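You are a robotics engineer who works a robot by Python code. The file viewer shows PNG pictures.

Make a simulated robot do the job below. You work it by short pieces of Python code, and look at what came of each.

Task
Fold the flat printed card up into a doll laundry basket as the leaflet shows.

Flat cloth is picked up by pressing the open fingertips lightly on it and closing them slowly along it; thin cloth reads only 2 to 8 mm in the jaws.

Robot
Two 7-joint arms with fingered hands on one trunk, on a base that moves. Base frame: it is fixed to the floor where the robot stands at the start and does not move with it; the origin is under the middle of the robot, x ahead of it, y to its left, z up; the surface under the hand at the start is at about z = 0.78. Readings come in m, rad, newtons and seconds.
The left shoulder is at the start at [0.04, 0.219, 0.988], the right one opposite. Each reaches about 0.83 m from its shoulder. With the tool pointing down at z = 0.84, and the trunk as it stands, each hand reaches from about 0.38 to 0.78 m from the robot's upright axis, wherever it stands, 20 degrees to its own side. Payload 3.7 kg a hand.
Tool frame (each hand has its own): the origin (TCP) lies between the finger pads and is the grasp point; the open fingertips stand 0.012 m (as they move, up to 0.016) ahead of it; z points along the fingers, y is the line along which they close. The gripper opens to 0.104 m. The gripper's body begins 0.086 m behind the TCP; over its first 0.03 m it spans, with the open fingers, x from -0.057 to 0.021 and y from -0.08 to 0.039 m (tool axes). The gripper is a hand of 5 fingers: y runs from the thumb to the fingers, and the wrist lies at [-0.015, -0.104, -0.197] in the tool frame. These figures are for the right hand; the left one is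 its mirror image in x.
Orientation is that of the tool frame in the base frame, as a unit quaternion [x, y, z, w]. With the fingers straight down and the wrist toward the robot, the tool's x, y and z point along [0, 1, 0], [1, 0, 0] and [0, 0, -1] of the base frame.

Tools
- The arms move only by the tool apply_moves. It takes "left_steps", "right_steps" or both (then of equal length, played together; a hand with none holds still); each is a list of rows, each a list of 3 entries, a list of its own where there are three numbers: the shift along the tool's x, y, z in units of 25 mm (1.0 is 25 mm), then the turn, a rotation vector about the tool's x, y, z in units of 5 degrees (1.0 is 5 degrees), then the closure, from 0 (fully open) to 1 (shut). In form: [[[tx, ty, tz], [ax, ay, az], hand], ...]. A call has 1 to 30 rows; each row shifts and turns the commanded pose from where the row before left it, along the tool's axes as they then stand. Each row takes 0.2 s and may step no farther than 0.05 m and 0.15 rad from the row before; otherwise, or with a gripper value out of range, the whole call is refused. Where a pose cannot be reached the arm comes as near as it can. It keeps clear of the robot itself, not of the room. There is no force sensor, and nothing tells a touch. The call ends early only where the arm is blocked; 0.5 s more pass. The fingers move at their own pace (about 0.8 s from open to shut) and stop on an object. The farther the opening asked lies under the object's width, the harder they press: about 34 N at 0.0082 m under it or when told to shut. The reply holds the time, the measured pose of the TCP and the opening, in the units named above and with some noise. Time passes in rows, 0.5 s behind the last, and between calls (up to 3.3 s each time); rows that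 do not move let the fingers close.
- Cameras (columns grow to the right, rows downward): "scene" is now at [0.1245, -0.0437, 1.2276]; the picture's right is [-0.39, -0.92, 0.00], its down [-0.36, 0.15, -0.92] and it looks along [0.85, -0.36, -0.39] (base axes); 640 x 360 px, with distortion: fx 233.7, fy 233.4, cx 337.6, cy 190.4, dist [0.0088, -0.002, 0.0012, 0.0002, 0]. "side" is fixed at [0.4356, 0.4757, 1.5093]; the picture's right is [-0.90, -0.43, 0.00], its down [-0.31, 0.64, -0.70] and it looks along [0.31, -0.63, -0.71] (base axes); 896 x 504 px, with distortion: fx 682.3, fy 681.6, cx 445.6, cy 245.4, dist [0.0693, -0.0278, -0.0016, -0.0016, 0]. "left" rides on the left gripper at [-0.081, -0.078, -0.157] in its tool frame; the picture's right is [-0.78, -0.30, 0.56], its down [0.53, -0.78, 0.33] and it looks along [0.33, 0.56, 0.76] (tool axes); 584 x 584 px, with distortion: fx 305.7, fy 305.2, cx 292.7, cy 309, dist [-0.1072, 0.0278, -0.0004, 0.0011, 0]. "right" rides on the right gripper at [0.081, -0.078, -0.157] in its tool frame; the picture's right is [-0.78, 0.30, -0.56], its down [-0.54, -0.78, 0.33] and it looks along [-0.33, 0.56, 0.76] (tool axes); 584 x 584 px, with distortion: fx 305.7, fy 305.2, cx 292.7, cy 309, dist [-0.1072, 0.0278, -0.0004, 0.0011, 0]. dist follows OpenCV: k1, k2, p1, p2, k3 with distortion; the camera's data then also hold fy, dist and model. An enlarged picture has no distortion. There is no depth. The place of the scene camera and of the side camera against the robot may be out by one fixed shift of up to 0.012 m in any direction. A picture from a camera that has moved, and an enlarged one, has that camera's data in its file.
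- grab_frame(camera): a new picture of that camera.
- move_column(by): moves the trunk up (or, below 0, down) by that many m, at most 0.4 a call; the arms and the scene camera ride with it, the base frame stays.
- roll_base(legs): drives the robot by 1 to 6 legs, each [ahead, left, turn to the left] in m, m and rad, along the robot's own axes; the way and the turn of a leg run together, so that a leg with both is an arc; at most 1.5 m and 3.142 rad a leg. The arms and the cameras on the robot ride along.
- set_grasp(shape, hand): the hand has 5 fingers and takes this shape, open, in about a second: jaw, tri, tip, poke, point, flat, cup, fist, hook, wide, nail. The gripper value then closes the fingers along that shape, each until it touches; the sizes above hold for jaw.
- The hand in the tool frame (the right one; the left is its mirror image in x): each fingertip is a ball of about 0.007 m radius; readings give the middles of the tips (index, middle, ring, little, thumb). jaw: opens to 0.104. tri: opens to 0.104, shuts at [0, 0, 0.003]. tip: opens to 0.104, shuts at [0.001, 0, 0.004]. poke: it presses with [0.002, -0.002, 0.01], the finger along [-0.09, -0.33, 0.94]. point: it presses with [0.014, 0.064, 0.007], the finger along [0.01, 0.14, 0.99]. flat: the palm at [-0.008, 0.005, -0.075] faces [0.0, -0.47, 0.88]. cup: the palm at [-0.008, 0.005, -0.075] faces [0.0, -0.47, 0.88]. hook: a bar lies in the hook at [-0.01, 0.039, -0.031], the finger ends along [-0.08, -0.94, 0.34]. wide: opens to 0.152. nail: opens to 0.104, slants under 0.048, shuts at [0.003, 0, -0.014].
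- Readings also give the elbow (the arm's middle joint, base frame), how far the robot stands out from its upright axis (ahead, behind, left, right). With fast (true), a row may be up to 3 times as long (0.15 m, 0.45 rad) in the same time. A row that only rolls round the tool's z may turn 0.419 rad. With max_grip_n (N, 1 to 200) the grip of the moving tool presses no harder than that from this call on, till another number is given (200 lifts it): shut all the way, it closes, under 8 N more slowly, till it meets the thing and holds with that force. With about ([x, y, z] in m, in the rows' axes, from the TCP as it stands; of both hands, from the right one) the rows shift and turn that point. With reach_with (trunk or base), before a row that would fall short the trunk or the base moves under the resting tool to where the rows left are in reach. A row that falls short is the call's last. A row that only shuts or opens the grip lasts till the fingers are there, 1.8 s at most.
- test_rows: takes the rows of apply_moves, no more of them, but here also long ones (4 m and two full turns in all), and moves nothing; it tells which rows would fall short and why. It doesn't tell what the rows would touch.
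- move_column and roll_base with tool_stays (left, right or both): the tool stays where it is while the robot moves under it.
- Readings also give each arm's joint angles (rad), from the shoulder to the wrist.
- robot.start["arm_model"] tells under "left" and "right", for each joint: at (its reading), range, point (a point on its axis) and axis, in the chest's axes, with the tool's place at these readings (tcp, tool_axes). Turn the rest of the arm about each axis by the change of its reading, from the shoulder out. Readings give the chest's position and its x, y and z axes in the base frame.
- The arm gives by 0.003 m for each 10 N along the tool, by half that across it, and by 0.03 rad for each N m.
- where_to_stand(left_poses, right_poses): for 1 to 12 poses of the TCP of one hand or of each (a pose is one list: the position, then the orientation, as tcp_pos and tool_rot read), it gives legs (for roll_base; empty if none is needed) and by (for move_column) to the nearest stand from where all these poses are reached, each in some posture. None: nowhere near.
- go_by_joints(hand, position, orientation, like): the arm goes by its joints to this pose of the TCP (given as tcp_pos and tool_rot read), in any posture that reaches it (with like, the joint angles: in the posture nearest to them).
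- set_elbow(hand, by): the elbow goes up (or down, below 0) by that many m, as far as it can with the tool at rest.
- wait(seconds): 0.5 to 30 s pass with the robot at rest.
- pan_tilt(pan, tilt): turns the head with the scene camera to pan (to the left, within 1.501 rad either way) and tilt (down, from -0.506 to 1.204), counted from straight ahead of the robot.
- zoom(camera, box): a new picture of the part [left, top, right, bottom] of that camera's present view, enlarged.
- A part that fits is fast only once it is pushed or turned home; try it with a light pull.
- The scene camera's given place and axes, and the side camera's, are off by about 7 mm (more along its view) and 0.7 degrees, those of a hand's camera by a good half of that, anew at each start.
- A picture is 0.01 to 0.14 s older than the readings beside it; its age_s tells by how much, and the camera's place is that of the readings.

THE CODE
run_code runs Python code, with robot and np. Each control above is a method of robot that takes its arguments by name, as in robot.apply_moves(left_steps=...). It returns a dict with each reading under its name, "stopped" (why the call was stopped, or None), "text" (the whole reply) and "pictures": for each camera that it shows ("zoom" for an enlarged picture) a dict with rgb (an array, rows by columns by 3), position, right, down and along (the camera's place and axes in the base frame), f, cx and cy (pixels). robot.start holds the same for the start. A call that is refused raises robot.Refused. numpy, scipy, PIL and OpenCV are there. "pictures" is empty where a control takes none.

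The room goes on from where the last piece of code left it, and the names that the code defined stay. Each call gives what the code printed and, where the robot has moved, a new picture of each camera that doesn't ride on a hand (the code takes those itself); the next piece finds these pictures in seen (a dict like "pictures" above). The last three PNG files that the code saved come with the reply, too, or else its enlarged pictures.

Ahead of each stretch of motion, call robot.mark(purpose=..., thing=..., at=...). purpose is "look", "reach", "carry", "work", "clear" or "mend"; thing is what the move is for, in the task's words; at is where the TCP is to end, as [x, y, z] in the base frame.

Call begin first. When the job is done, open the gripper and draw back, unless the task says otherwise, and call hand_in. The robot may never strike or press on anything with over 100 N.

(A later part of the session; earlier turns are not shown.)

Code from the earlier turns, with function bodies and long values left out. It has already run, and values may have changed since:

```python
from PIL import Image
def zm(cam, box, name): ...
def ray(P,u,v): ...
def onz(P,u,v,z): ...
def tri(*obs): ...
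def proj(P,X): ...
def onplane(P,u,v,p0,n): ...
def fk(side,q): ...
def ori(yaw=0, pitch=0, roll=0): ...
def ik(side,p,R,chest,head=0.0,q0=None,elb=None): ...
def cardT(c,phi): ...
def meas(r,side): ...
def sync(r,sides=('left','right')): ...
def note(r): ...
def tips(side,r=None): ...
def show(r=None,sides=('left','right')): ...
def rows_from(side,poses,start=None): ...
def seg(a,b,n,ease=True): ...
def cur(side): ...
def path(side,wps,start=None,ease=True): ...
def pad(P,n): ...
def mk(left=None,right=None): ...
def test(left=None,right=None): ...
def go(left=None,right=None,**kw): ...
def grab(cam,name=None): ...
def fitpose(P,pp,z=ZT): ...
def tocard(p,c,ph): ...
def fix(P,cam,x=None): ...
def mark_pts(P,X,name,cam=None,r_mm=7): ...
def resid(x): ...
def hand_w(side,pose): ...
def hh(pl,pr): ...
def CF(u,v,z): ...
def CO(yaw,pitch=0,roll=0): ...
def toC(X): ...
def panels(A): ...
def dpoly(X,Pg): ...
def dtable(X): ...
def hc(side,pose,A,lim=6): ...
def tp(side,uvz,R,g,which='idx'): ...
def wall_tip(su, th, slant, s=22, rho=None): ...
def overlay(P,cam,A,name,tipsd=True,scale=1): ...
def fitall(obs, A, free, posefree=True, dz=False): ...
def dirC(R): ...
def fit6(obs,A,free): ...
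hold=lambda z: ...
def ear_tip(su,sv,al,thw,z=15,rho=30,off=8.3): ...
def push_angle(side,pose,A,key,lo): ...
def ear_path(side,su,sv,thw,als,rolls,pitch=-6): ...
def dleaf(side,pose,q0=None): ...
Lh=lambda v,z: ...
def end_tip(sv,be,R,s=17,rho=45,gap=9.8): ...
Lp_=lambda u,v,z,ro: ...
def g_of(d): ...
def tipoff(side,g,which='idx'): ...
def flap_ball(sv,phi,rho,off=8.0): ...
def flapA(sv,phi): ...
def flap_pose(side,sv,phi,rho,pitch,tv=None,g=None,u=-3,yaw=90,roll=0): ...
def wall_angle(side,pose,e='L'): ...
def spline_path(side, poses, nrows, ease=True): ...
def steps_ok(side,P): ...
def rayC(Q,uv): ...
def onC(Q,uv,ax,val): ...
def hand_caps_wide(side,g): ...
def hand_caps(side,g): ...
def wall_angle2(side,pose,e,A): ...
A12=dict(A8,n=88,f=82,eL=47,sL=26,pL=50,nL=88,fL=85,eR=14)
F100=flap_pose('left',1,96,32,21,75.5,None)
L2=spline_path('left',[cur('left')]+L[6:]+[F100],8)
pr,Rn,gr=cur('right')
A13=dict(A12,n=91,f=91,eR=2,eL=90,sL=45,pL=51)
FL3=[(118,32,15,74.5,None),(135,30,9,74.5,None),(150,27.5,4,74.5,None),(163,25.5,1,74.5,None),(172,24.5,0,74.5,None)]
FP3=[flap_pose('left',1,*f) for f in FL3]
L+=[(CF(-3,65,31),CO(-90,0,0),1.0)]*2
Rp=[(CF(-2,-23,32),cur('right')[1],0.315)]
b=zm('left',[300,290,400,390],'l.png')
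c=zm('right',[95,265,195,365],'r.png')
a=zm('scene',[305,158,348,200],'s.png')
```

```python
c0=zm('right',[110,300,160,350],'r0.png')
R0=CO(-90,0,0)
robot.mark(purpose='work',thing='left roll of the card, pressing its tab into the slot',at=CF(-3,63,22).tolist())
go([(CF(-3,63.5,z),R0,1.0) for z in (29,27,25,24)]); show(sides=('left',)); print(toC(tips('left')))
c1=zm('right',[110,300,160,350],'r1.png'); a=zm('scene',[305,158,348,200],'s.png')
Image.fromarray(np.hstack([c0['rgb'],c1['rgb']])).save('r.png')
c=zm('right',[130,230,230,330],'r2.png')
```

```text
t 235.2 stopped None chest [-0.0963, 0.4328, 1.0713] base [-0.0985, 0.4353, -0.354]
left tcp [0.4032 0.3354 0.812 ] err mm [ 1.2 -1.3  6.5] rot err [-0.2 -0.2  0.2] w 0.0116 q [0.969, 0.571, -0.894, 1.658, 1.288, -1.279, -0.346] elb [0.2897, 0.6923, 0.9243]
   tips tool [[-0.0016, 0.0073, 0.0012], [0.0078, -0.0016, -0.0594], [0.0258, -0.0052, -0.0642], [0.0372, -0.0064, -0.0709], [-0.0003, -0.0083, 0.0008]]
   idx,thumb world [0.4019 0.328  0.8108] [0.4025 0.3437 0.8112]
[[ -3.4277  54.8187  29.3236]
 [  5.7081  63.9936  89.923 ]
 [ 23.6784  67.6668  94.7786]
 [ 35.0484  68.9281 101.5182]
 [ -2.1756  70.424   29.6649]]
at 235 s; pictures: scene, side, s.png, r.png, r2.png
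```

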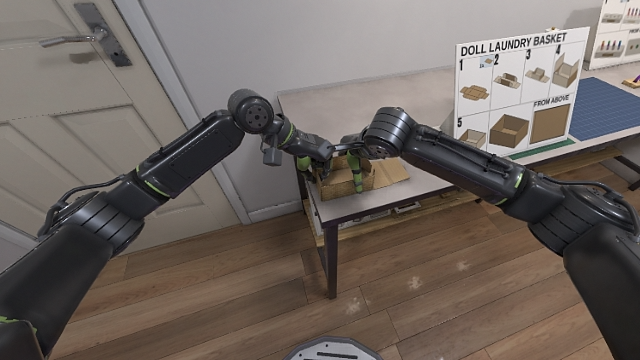

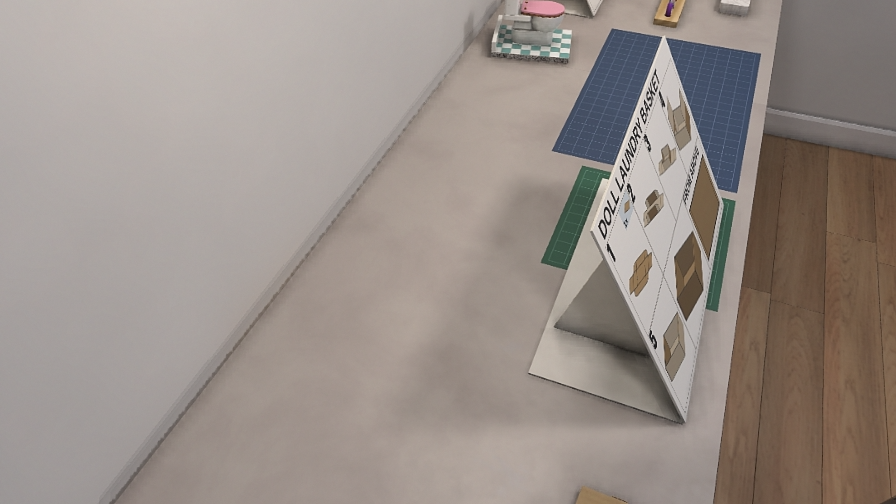

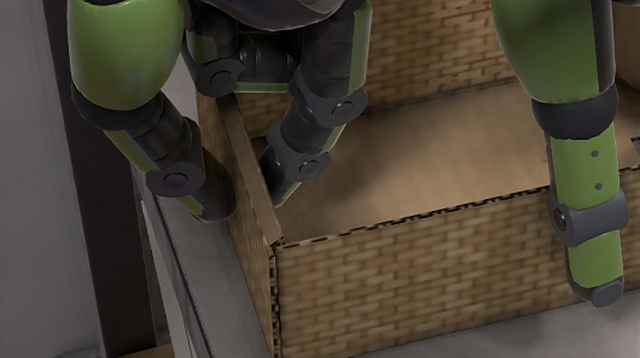

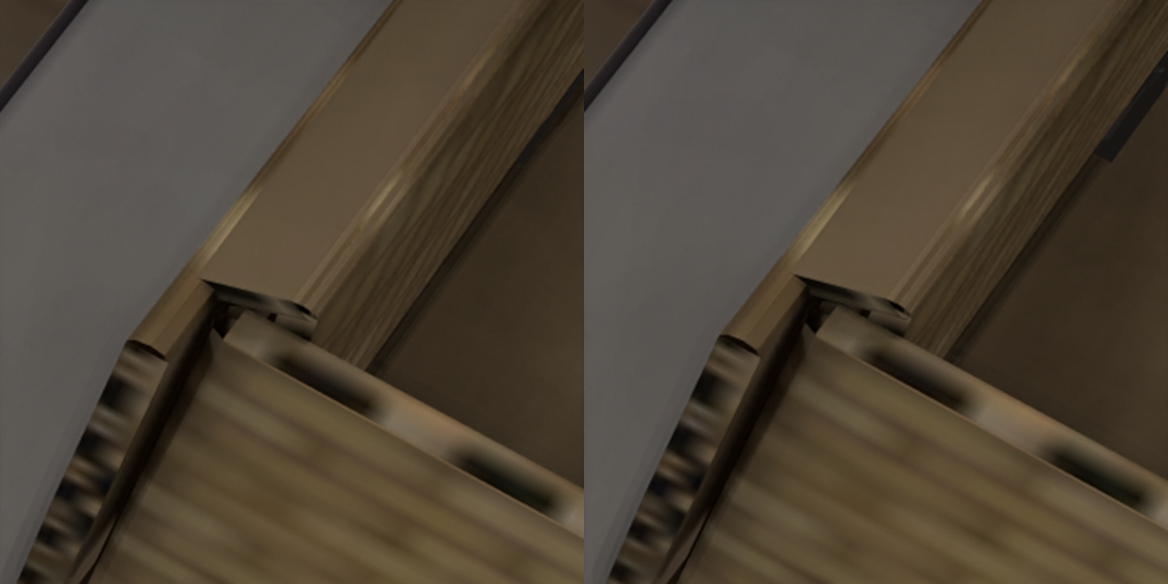

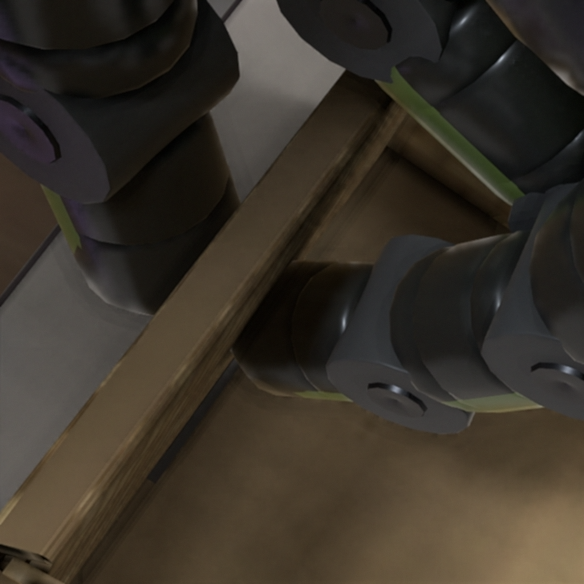

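```python
def tri2(obs):
    A=np.zeros((3,3)); b_=np.zeros(3); rs=[]
    for cam,P,uv in obs:
        o,d=rayC(fix(P,cam),uv); M=np.eye(3)-np.outer(d,d); A+=M; b_+=M@o; rs.append((o,d))
    X=np.linalg.solve(A,b_); return np.round(X,1),[round(float(np.linalg.norm(np.cross(X-o,d))),1) for o,d in rs]
print('mid DIP',tri2([('scene',a,(217,75)),('right',c,(355,20))]))
print('idx DIP',tri2([('scene',a,(306,165)),('right',c,(395,400))]))
print('strip corner',tri2([('scene',a,(283,238)),('right',c,(48,562))]))
print('cams',toC(fix(a,'scene')['position']),toC(fix(c,'right')['position']))
Q=fix(a,'scene')
print('on plane u=0', [onC(Q,uv,0,u_) for uv,u_ in (((217,75),-1),((240,92),6),((290,92),6))])
a2=zm('scene',[311,161,333,176],'s.png')
```

```text
mid DIP (array([-3.5, 65.3, 77.6]), [0.9, 0.9])
idx DIP (array([-15. ,  45.2,  48.3]), [0.0, 0.0])
strip corner (array([-47.3,  60.3,  58.4]), [0.3, 0.3])
cams [-382.2136  131.8489  461.3028] [-93.9032  54.1936 189.1278]
on plane u=0 [array([-1. , 65.4, 76.2]), array([ 6. , 58.1, 60.7]), array([ 6. , 43.8, 56.4])]
at 235 s; pictures: s.png
```

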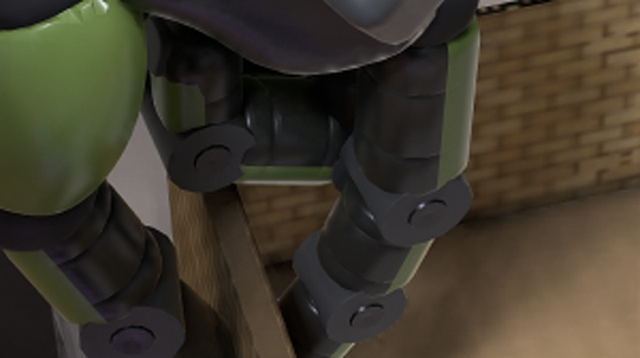

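```python
go([(CF(-3,63.5,z),R0,1.0) for z in (25,24,21,18,16,14)],max_grip_n=3); show(sides=('left',)); print(toC(tips('left')))
c2=zm('right',[110,300,160,350],'r1.png'); a=zm('scene',[305,158,348,200],'s.png')
Image.fromarray(np.hstack([c1['rgb'],c2['rgb']])).save('r.png')
c=zm('right',[130,230,230,330],'r2.png')
```

```text
t 236.8 stopped None chest [-0.0964, 0.4324, 1.0712] base [-0.0985, 0.4352, -0.354]
left tcp [0.4023 0.3356 0.8039] err mm [ 0.3 -1.1  8.4] rot err [-0.3 -0.6  0.1] w 0.0095 q [0.953, 0.569, -0.899, 1.653, 1.276, -1.262, -0.356] elb [0.2868, 0.695, 0.9192]
   tips tool [[-0.0014, 0.0084, 0.0032], [0.0079, -0.0032, -0.0586], [0.0243, -0.0063, -0.0625], [0.0358, -0.0069, -0.0672], [-0.0011, -0.011, 0.0029]]
   idx,thumb world [0.4013 0.3271 0.8007] [0.4008 0.3465 0.8009]
[[-4.1055 53.9439 19.2385]
 [ 4.5728 65.9361 81.0541]
 [20.9305 69.0767 85.0965]
 [32.383  69.7175 89.9059]
 [-3.8268 73.3457 19.4211]]
at 237 s; pictures: scene, side, s.png, r.png, r2.png
```

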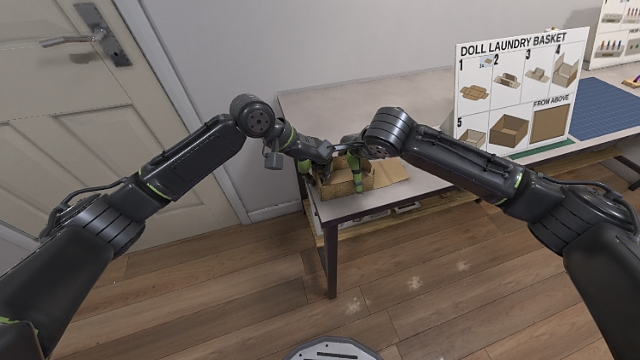

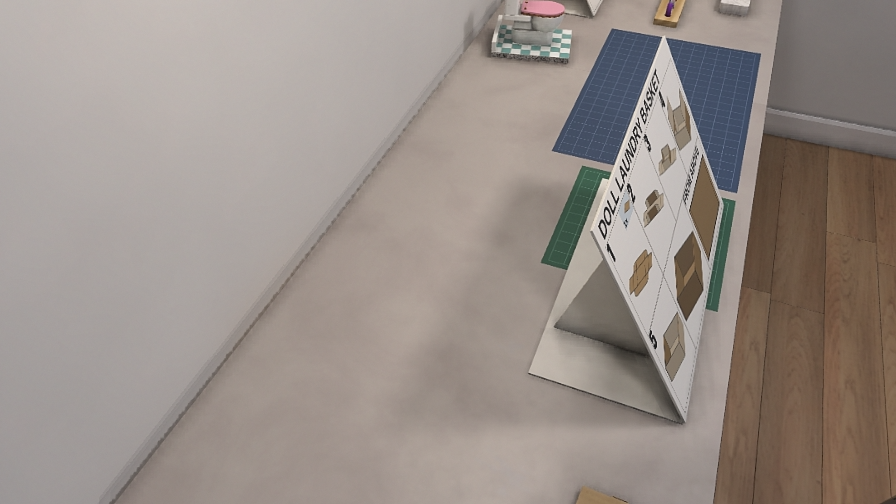

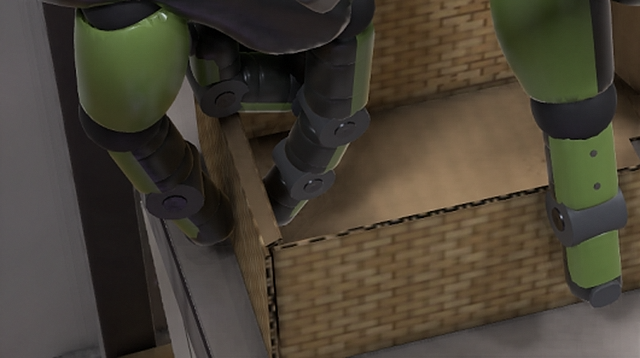

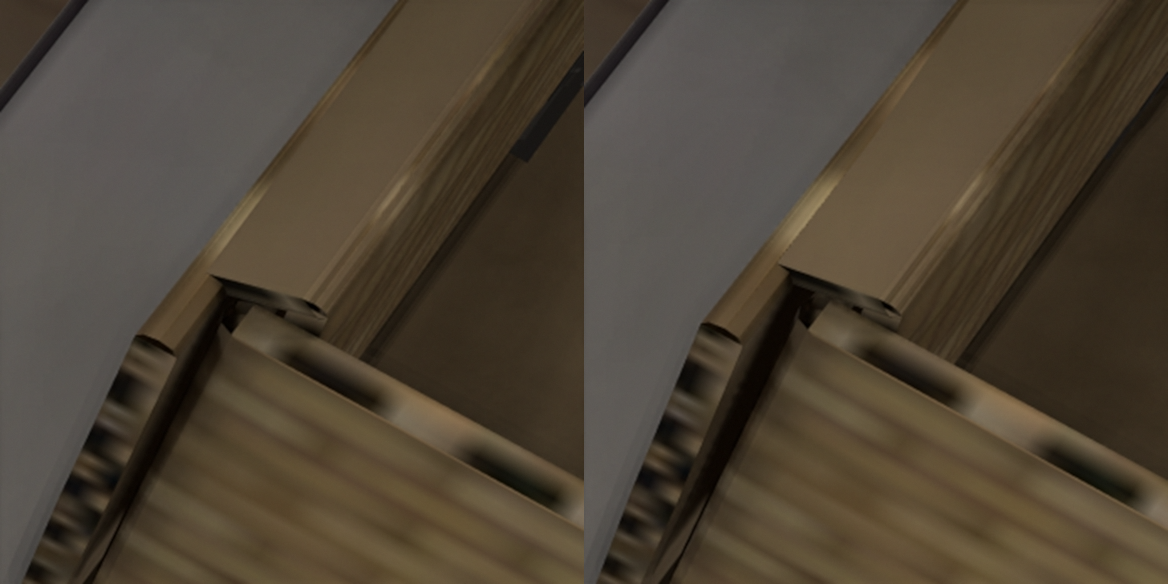

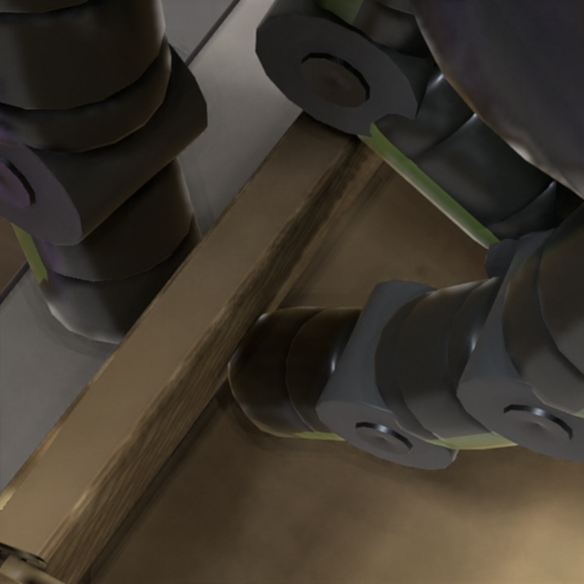

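```python
note(robot.wait(seconds=8))
c3=zm('right',[110,300,160,350],'r1.png')
go([(CF(-3,63.5,z),R0,1.0) for z in (18,22,25)]+[(CF(-3,62,26),R0,0.92),(CF(-3,60.5,27),R0,0.86)]); show(sides=('left',)); print(toC(tips('left')))
c4=zm('right',[110,300,160,350],'r1.png'); a=zm('scene',[305,158,348,200],'s.png')
Image.fromarray(np.hstack([c3['rgb'],c4['rgb']])).save('r.png')
c=zm('right',[130,230,230,330],'r2.png')
```

```text
t 246.5 stopped None chest [-0.0963, 0.4327, 1.0713] base [-0.0985, 0.4352, -0.354]
left tcp [0.4039 0.3346 0.8085] err mm [1.8 0.9 0. ] rot err [0.  0.  0.2] w 0.0118 q [0.963, 0.564, -0.897, 1.656, 1.281, -1.279, -0.342] elb [0.2881, 0.6927, 0.9239]
   tips tool [[-0.0009, 0.0106, 0.0043], [0.0097, -0.0033, -0.0544], [0.0251, -0.0059, -0.0608], [0.0358, -0.0069, -0.0672], [-0.0007, -0.0133, 0.0015]]
   idx,thumb world [0.4035 0.324  0.8042] [0.4026 0.3479 0.807 ]
[[-2.0559 50.6976 22.7   ]
 [ 8.5027 64.6291 81.4   ]
 [23.8949 67.275  87.8   ]
 [34.5918 68.3068 94.2   ]
 [-1.9271 74.5981 25.5   ]]
at 247 s; pictures: scene, side, s.png, r.png, r2.png
```

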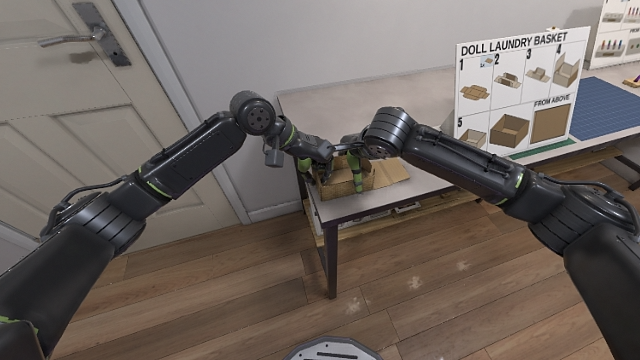

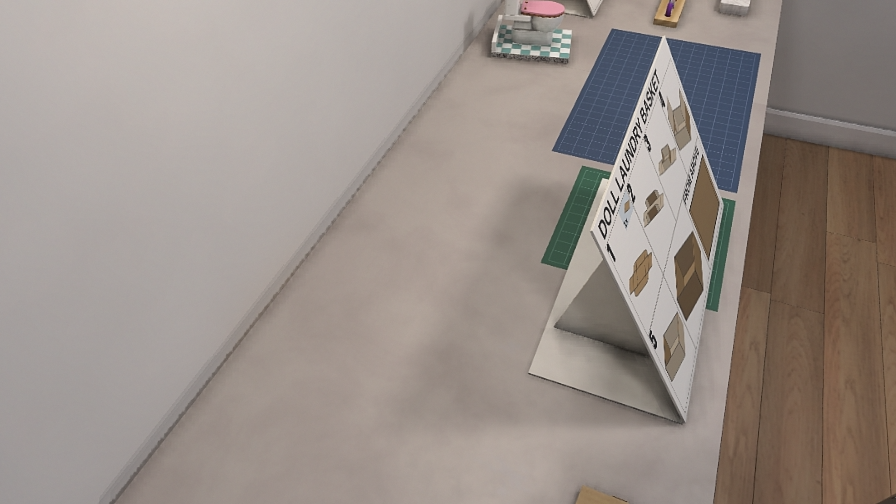

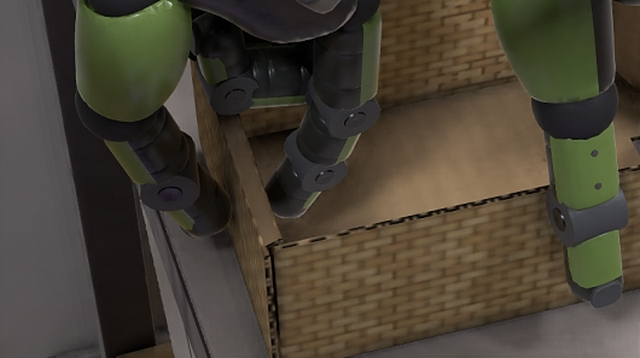

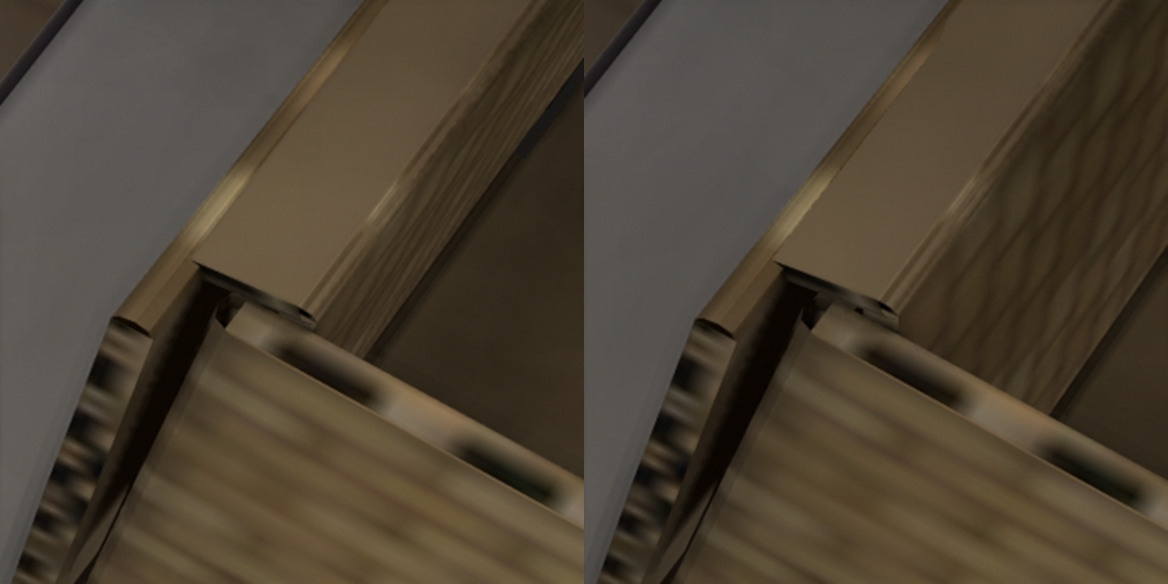

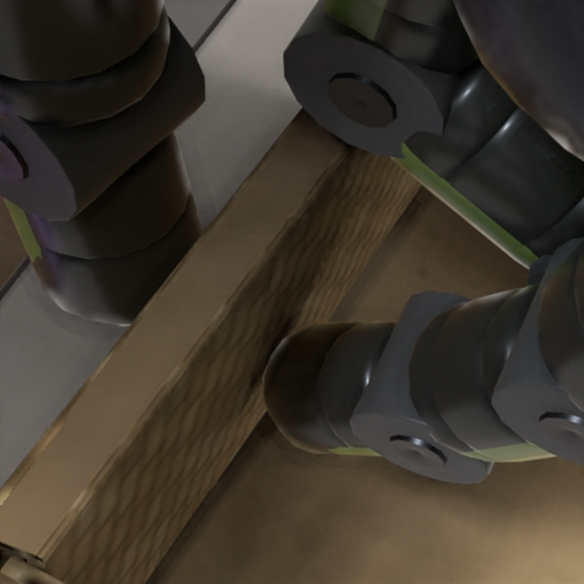

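```python
c=zm('right',[150,290,190,330],'r.png')
Image.fromarray(np.clip((c['rgb']/255.)**0.6*300,0,255).astype(np.uint8)).save('r.png')
Q=fix(robot.grab_frame(camera='right')['pictures']['right'],'right')
Qs=fix(robot.grab_frame(camera='scene')['pictures']['scene'],'scene'); Ql=fix(robot.grab_frame(camera='left')['pictures']['left'],'left')
for nm,q in (('right',Q),('scene',Qs),('left',Ql)):
    print(nm,np.round(proj(q,np.array([CF(0,-64,0),CF(0,-175,3)])),0))
a=zm('scene',[392,160,412,175],'s.png')
a2=zm('scene',[355,160,375,175],'s2.png')
```

```text
right [[310. 385.]
 [405. 438.]]
scene [[363. 177.]
 [401. 167.]]
left [[270. 251.]
 [244. 185.]]
at 247 s; pictures: r.png, s.png, s2.png
```

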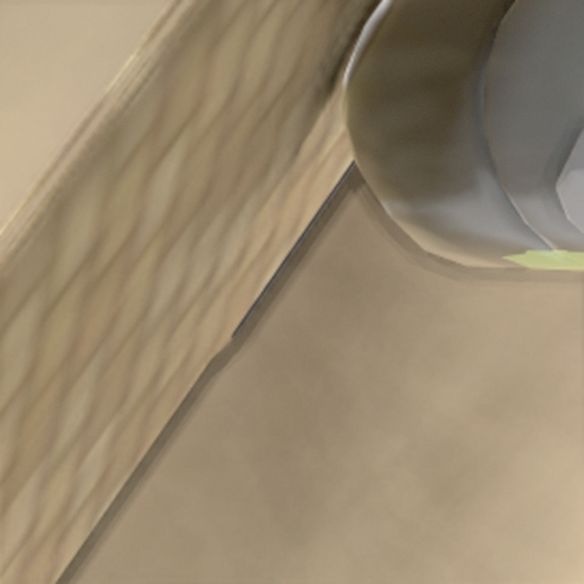

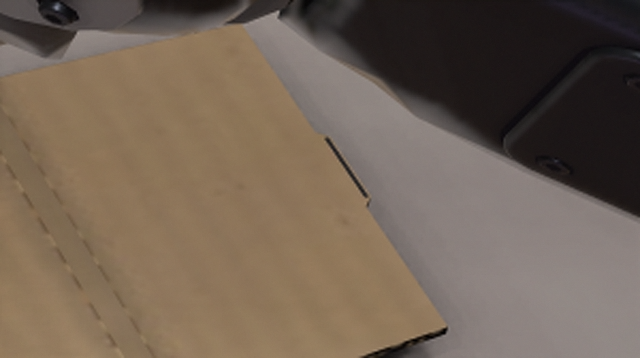

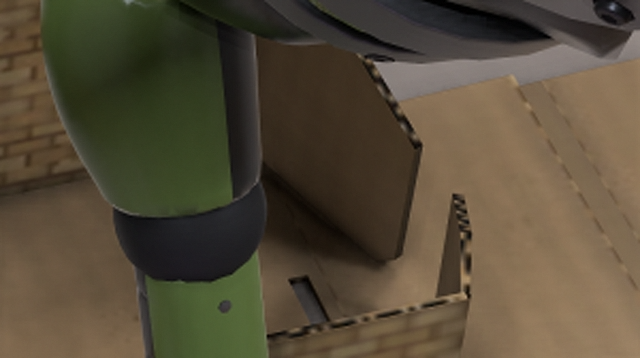

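```python
robot.mark(purpose='mend',thing='left inner flap, tab back into the slot',at=CF(-3,63,22).tolist())
go([(CF(-3,62.5,26),R0,1.0),(CF(-3,63,25),R0,1.0),(CF(-3,63,24),R0,1.0)],max_grip_n=8); show(sides=('left',))
c5=zm('right',[110,300,160,350],'r1.png')
go([(CF(-3,63,z),R0,1.0) for z in (21,18,16)],max_grip_n=4); show(sides=('left',))
c6=zm('right',[110,300,160,350],'r1.png')
go([(CF(-3,62,18),R0,0.92),(CF(-3,61,19),R0,0.85),(CF(-3,60.5,19),R0,0.85)],max_grip_n=10); show(sides=('left',)); print(toC(tips('left')))
c7=zm('right',[110,300,160,350],'r1.png')
Image.fromarray(np.hstack([c5['rgb'],c6['rgb'],c7['rgb']])).save('r.png')
c=zm('right',[130,230,230,330],'r2.png'); a=zm('scene',[305,158,348,200],'s.png')
```

```text
t 247.6 stopped None chest [-0.0967, 0.4336, 1.0713] base [-0.0985, 0.4352, -0.354]
left tcp [0.4029 0.3352 0.8081] err mm [ 0.9 -1.   2.6] rot err [-0.2 -0.3  0.3] w 0.0076 q [0.96, 0.569, -0.895, 1.66, 1.279, -1.274, -0.346] elb [0.2857, 0.6961, 0.9241]
   tips tool [[-0.0019, 0.0074, 0.0026], [0.0091, -0.0041, -0.0533], [0.025, -0.0076, -0.059], [0.0354, -0.0085, -0.0654], [0.0001, -0.0097, 0.0013]]
   idx,thumb world [0.4014 0.3277 0.8055] [0.4026 0.3449 0.8068]
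t 248.7 stopped None chest [-0.097, 0.4325, 1.0722] base [-0.0985, 0.4352, -0.354]
left tcp [0.4033 0.3365 0.8041] err mm [1.3 0.3 6.6] rot err [-0.4 -0.5  0.2] w 0.0068 q [0.951, 0.571, -0.895, 1.658, 1.276, -1.264, -0.353] elb [0.2857, 0.6991, 0.9227]
   tips tool [[-0.0007, 0.0081, 0.0032], [0.0082, -0.0025, -0.06], [0.0253, -0.0052, -0.0643], [0.0352, -0.0074, -0.069], [0.0001, -0.0097, 0.0013]]
   idx,thumb world [0.403  0.3284 0.801 ] [0.403  0.3462 0.8027]
t 249.8 stopped None chest [-0.0949, 0.4326, 1.0713] base [-0.0985, 0.4352, -0.354]
left tcp [0.4031 0.334  0.8018] err mm [1.  0.3 1.3] rot err [ 0.  -0.3  0.2] w 0.0133 q [0.953, 0.562, -0.901, 1.649, 1.272, -1.265, -0.351] elb [0.2852, 0.6922, 0.9212]
   tips tool [[-0.0014, 0.0126, 0.0039], [0.0085, -0.0021, -0.0592], [0.0253, -0.0059, -0.0639], [0.0374, -0.0072, -0.0691], [0.0003, -0.0139, 0.0035]]
   idx,thumb world [0.4023 0.3214 0.7979] [0.4028 0.3479 0.7983]
[[-3.3505 48.129  16.3933]
 [ 6.1271 62.8656 79.5496]
 [22.8872 66.7162 84.3498]
 [34.9519 68.0528 89.6221]
 [-1.7318 74.634  16.8   ]]
at 250 s; pictures: scene, side, r.png, r2.png, s.png
```

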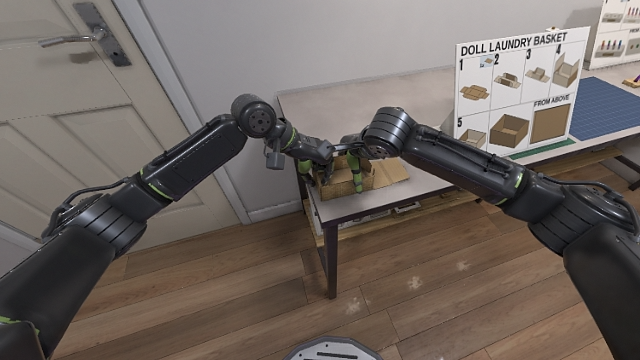

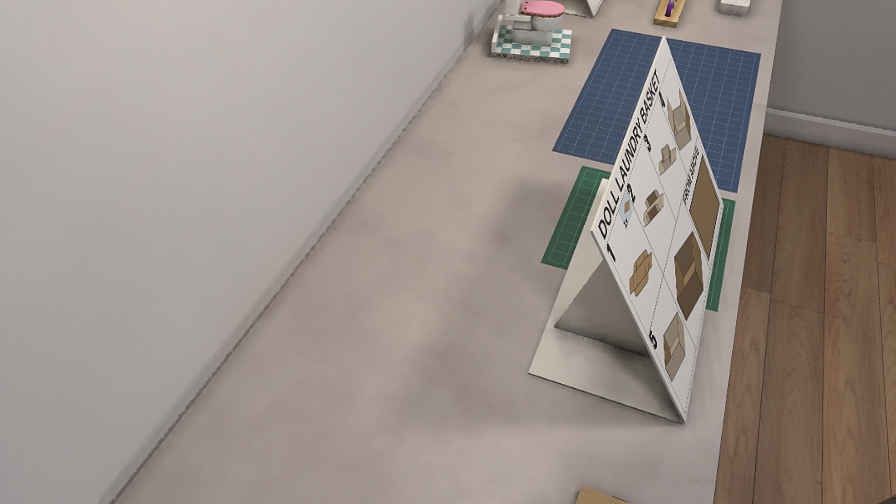

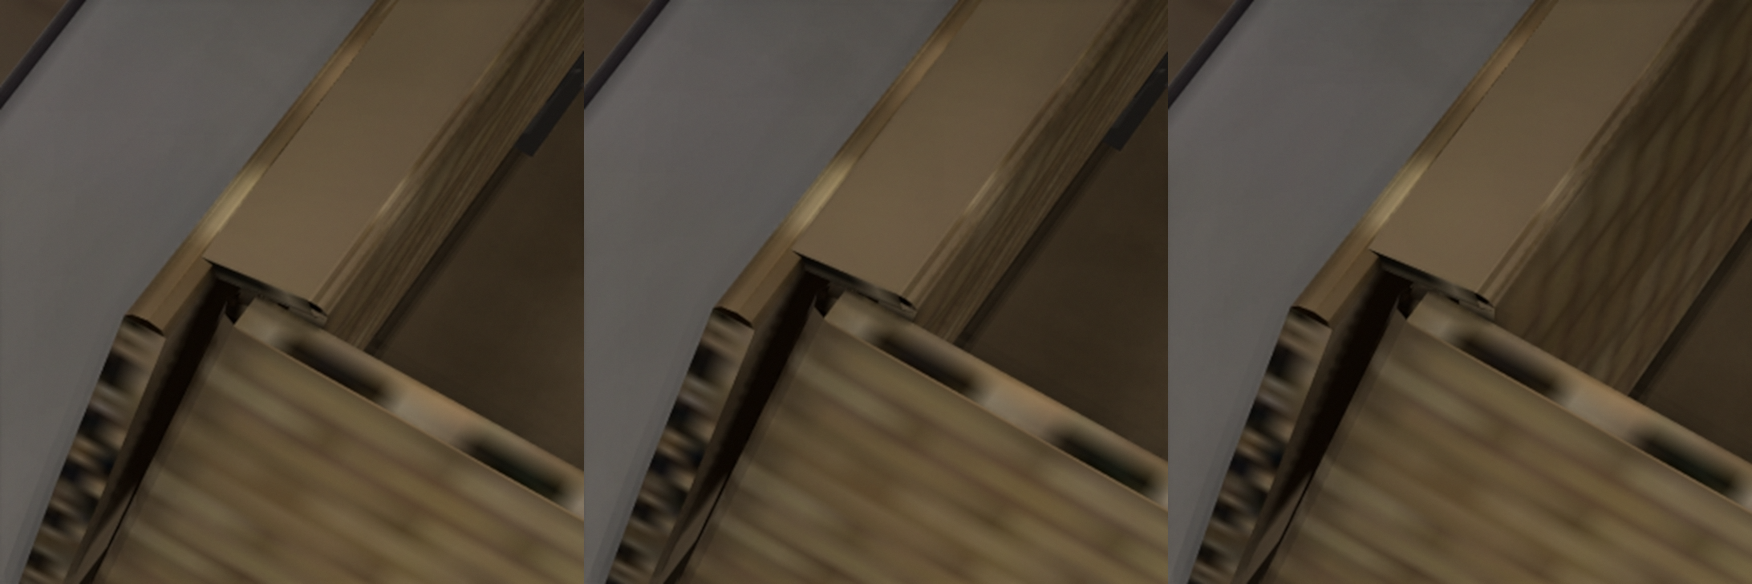

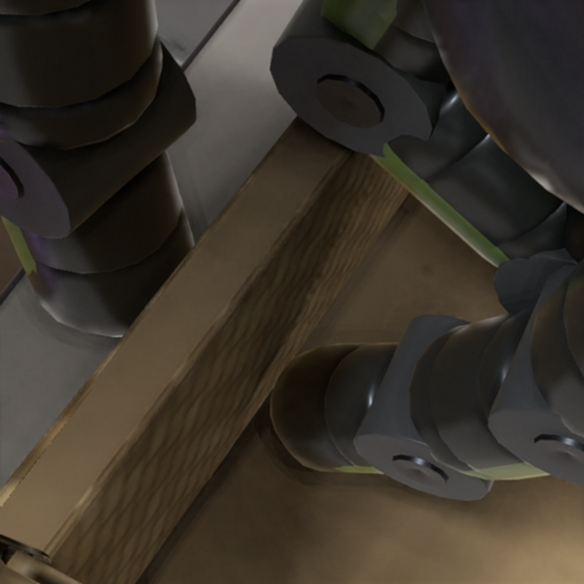

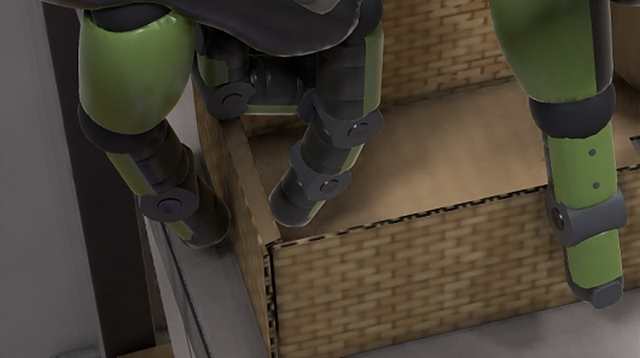

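```python
R1=CO(-90,0,13)
P=(CF(-10,60.5,17),R1,0.85)
print(hh(P,cur('right')),hc('left',P,dict(A13,sL=90,pL=90),4))
L=[(CF(-5,60.5,22),CO(-90,0,5),0.85),(CF(-8,60.5,23),CO(-90,0,10),0.85),(CF(-10,60.5,22),R1,0.85),(CF(-10,60.5,19),R1,0.85),(CF(-10,60.5,17),R1,0.85)]
go(L); show(sides=('left',)); print(toC(tips('left')))
c8=zm('right',[110,300,160,350],'r1.png')
Image.fromarray(np.hstack([c7['rgb'],c8['rgb']])).save('r.png')
c=zm('right',[130,230,230,330],'r2.png'); a=zm('scene',[305,158,348,200],'s.png')
```

```text
(26, 'palm', 'palm') {'nL': ('th3', 0.4), 'f': ('lit', -6.3), 'fL': ('lit', -4.0), 'eL': ('lit', -6.2), 'sL': ('lit', -7.9), 'pL': ('ring', -7.8)}
t 251.3 stopped None chest [-0.0957, 0.4328, 1.0711] base [-0.0985, 0.4352, -0.354]
left tcp [0.396  0.3316 0.8052] err mm [ 0.9 -1.8  6.7] rot err [-0.3 -0.5  0.2] w 0.0143 q [0.972, 0.508, -0.86, 1.477, 1.457, -1.353, -0.396] elb [0.2898, 0.6768, 0.9197]
   tips tool [[-0.0014, 0.0126, 0.0039], [0.0085, -0.0025, -0.0598], [0.0251, -0.0062, -0.0652], [0.0368, -0.0074, -0.0704], [-0.0008, -0.0149, 0.0038]]
   idx,thumb world [0.3944 0.3189 0.8018] [0.3937 0.3464 0.8016]
[[-11.3681  46.0005  20.2612]
 [ 12.0492  61.4983  80.2208]
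 [ 29.4109  65.273   81.8741]
 [ 41.9553  66.5338  84.4073]
 [-10.8654  73.5021  20.0873]]
at 251 s; pictures: scene, side, r.png, r2.png, s.png
```

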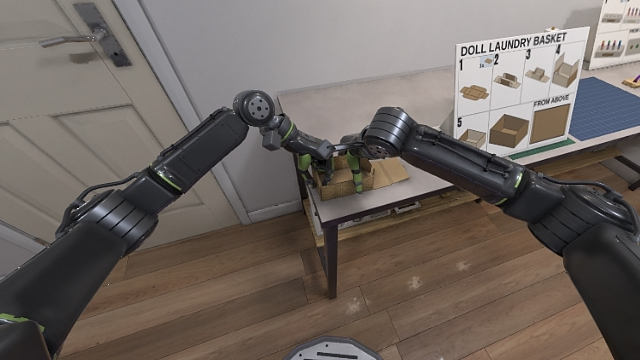

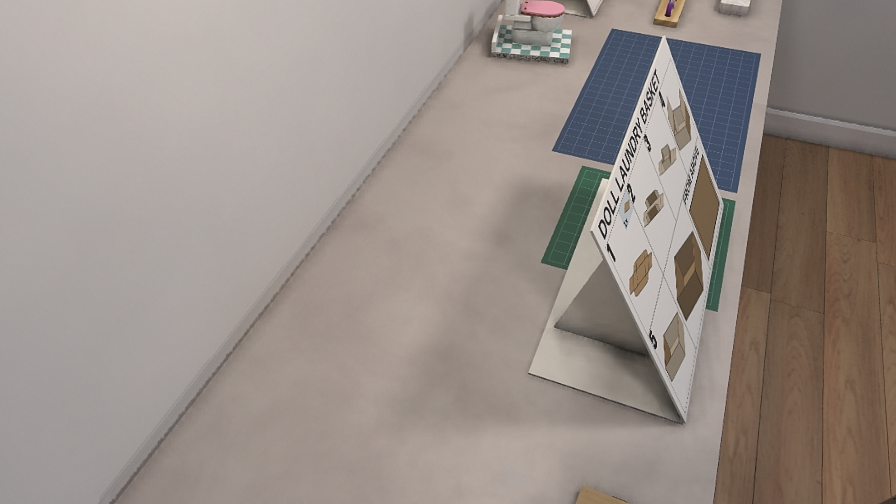

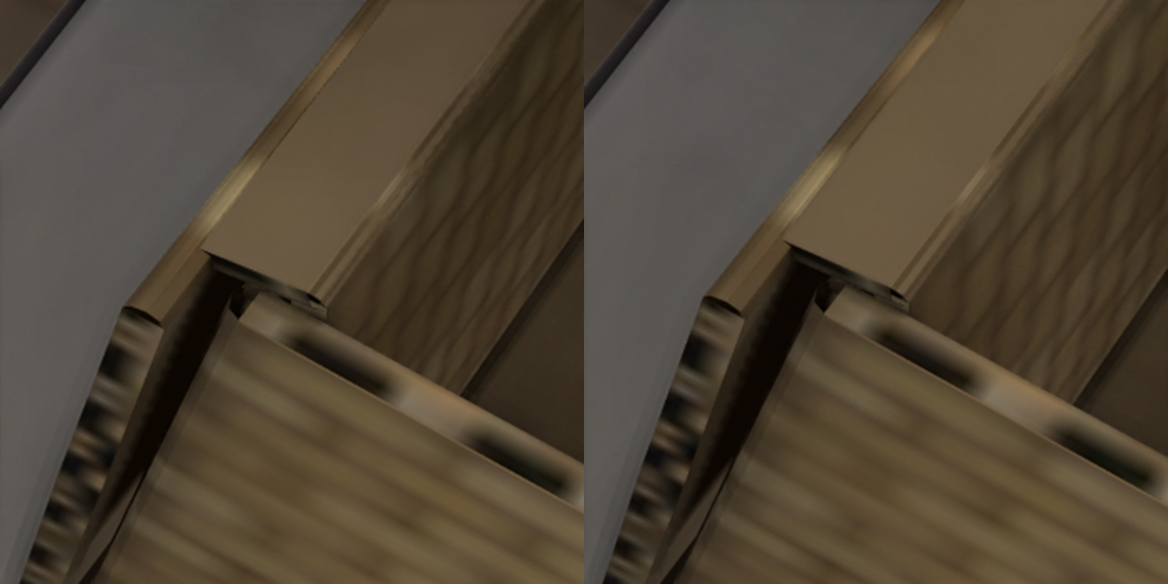

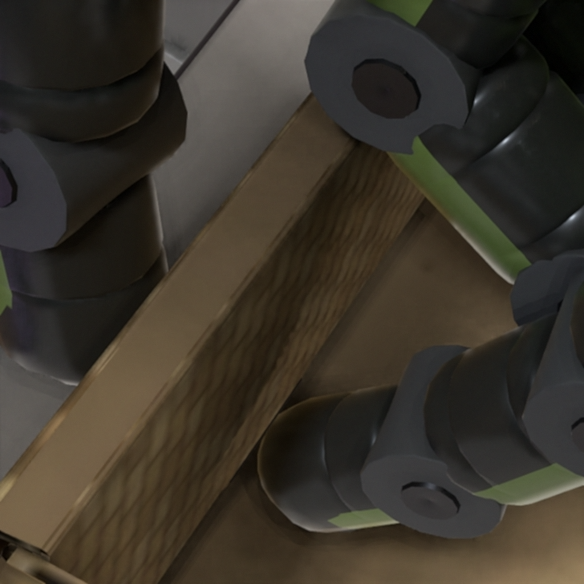

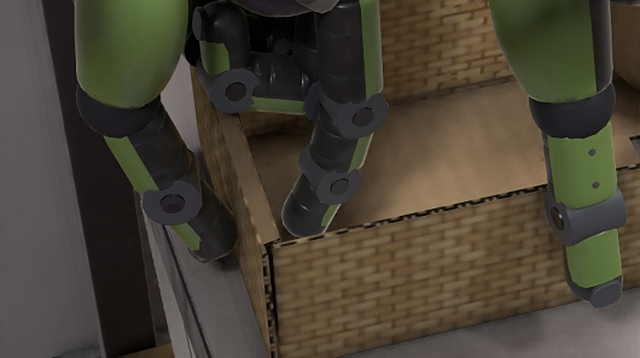

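```python
go([(CF(-10,61.5,18),R1,0.93),(CF(-10,62.5,18),R1,1.0),(CF(-10,62.5,17),R1,1.0),(CF(-10,62.5,17),R1,1.0)],max_grip_n=22); show(sides=('left',)); print(toC(tips('left')))
c9=zm('right',[110,300,160,350],'r1.png')
Image.fromarray(np.hstack([c8['rgb'],c9['rgb']])).save('r.png')
c=zm('right',[130,230,230,330],'r2.png'); a=zm('scene',[305,158,348,200],'s.png')
```

```text
t 252.8 stopped None chest [-0.0954, 0.4327, 1.0711] base [-0.0985, 0.4352, -0.354]
left tcp [0.3972 0.3337 0.8057] err mm [ 2.2 -1.7  7.2] rot err [-0.3 -0.1 -0. ] w 0.0107 q [0.972, 0.513, -0.857, 1.478, 1.466, -1.358, -0.396] elb [0.2907, 0.6773, 0.9245]
   tips tool [[-0.0012, 0.0042, 0.0007], [0.0085, -0.0021, -0.0583], [0.0248, -0.0039, -0.0649], [0.0363, -0.0055, -0.07], [-0.0003, -0.0107, 0.0013]]
   idx,thumb world [0.396  0.3294 0.8053] [0.3962 0.3444 0.8044]
[[-9.2451 56.4737 23.8079]
 [13.3602 63.0728 79.1273]
 [30.7213 64.8859 81.919 ]
 [43.0689 66.4975 84.3191]
 [-8.4996 71.3691 22.9412]]
at 253 s; pictures: scene, side, r.png, r2.png, s.png
```

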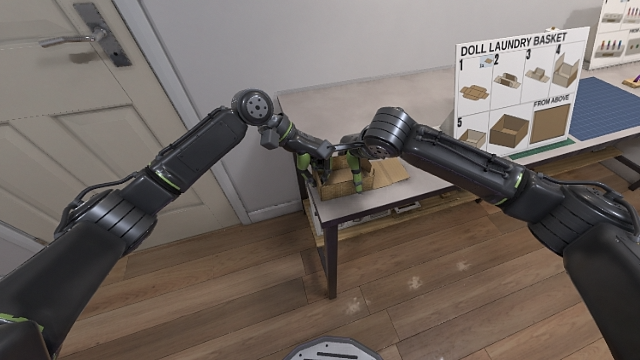

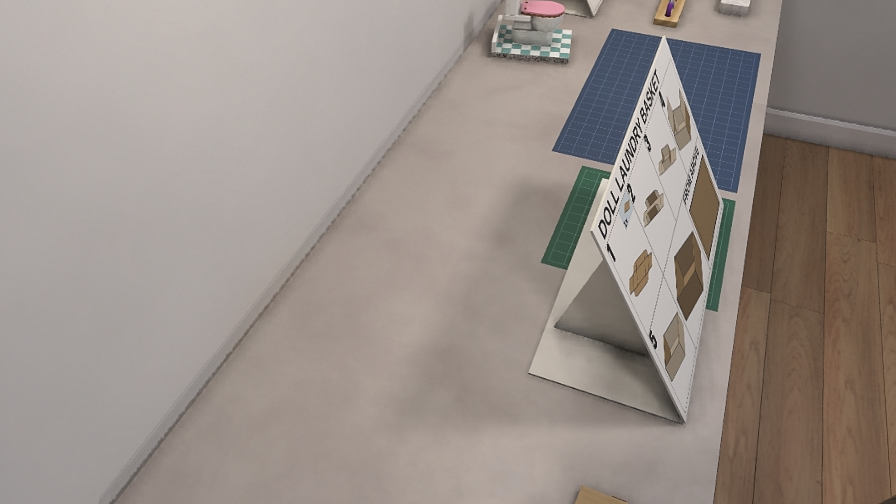

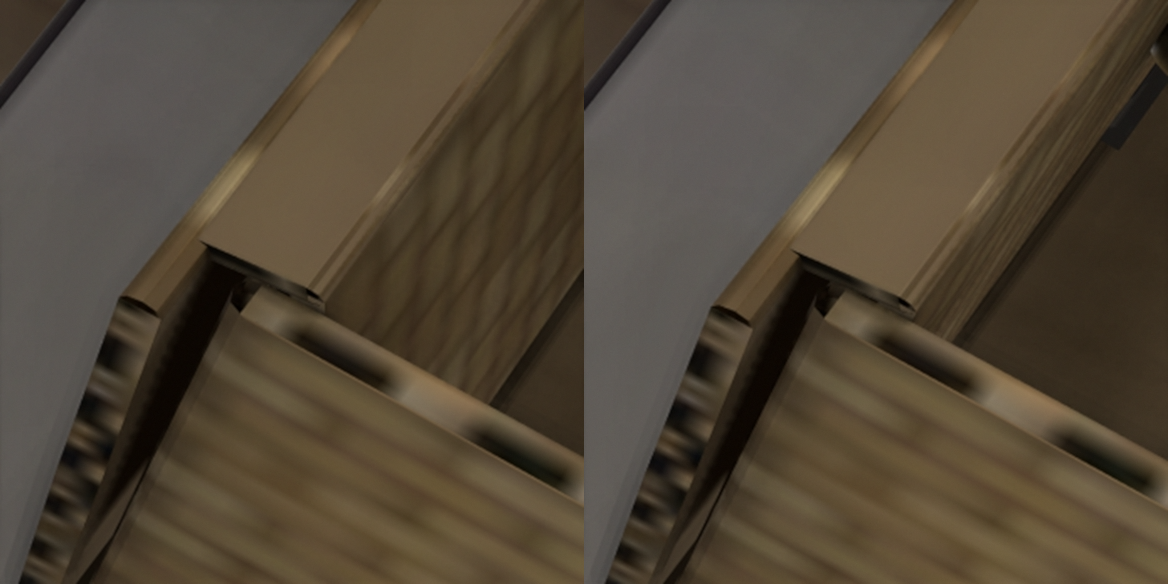

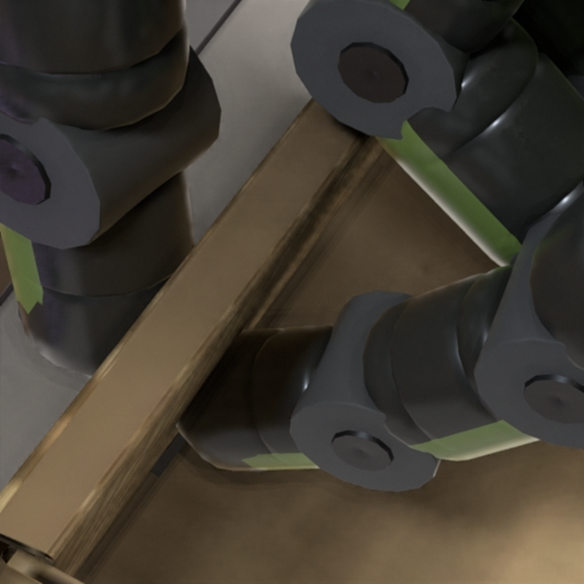

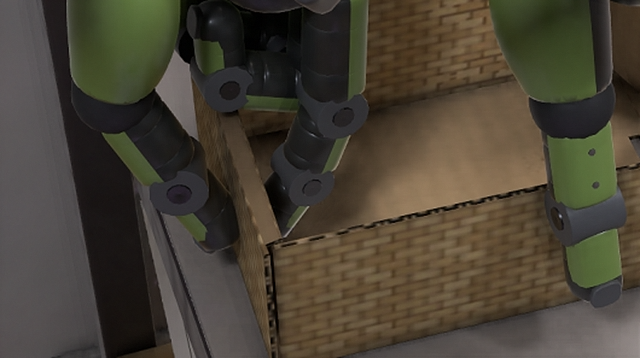

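```python
Q=fix(robot.grab_frame(camera='right')['pictures']['right'],'right')
uv=proj(Q,np.array([CF(-44,-122,1)]))[0]; print(uv)
d=zm('right',[int(uv[0])-22,int(uv[1])-22,int(uv[0])+22,int(uv[1])+22],'r2.png')
Image.fromarray(np.clip((d['rgb']/255.)**0.7*280,0,255).astype(np.uint8)).save('r2.png')
im=np.hstack([np.array(Image.fromarray(x['rgb']).crop((180,210,360,350)).resize((720,560),Image.BICUBIC)) for x in (c8,c9)])
Image.fromarray(np.clip((im/255.)**0.6*300,0,255).astype(np.uint8)).save('r.png')
Ql=fix(robot.grab_frame(camera='left')['pictures']['left'],'left')
uv=proj(Ql,np.array([CF(-45,63,50)]))[0]; print(uv,toC(Ql['position']))
b=zm('left',[int(uv[0])-25,int(uv[1])-25,int(uv[0])+25,int(uv[1])+25],'l.png')
Image.fromarray(np.clip((b['rgb']/255.)**0.6*300,0,255).astype(np.uint8)).save('l.png')
```

```text
[353.9256 468.8226]
[340.1446 322.3154] [-52.2711 142.2461 196.7422]
at 253 s; pictures: r2.png, r.png, l.png
```

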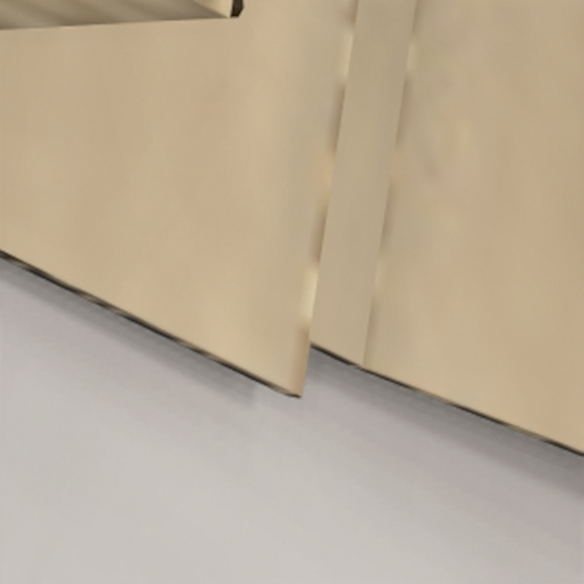

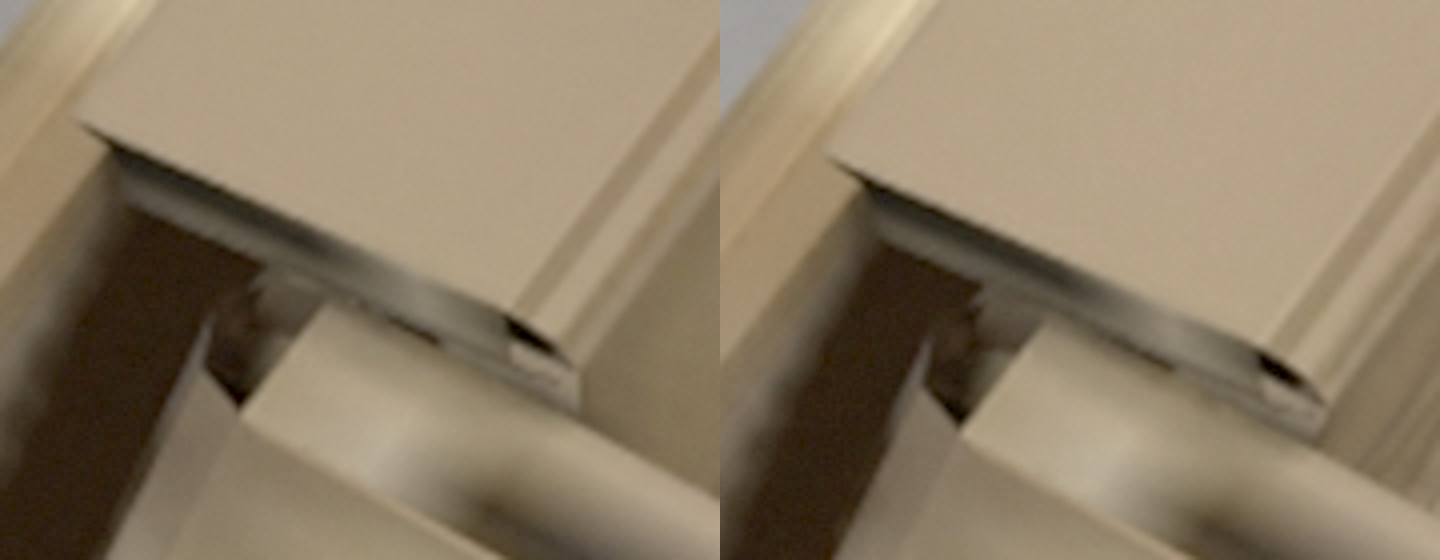

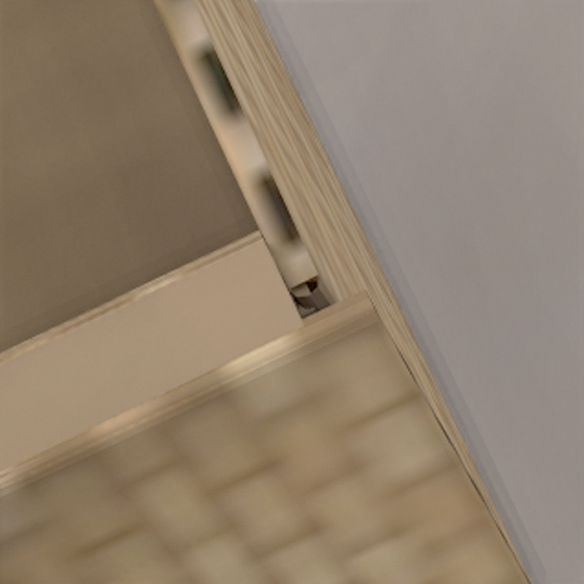

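```python
a=zm('scene',[362,150,410,192],'s.png'); c=zm('right',[170,215,330,375],'r.png'); d=zm('right',[290,400,430,540],'r2.png')
```

```text
at 253 s; pictures: s.png, r.png, r2.png
```

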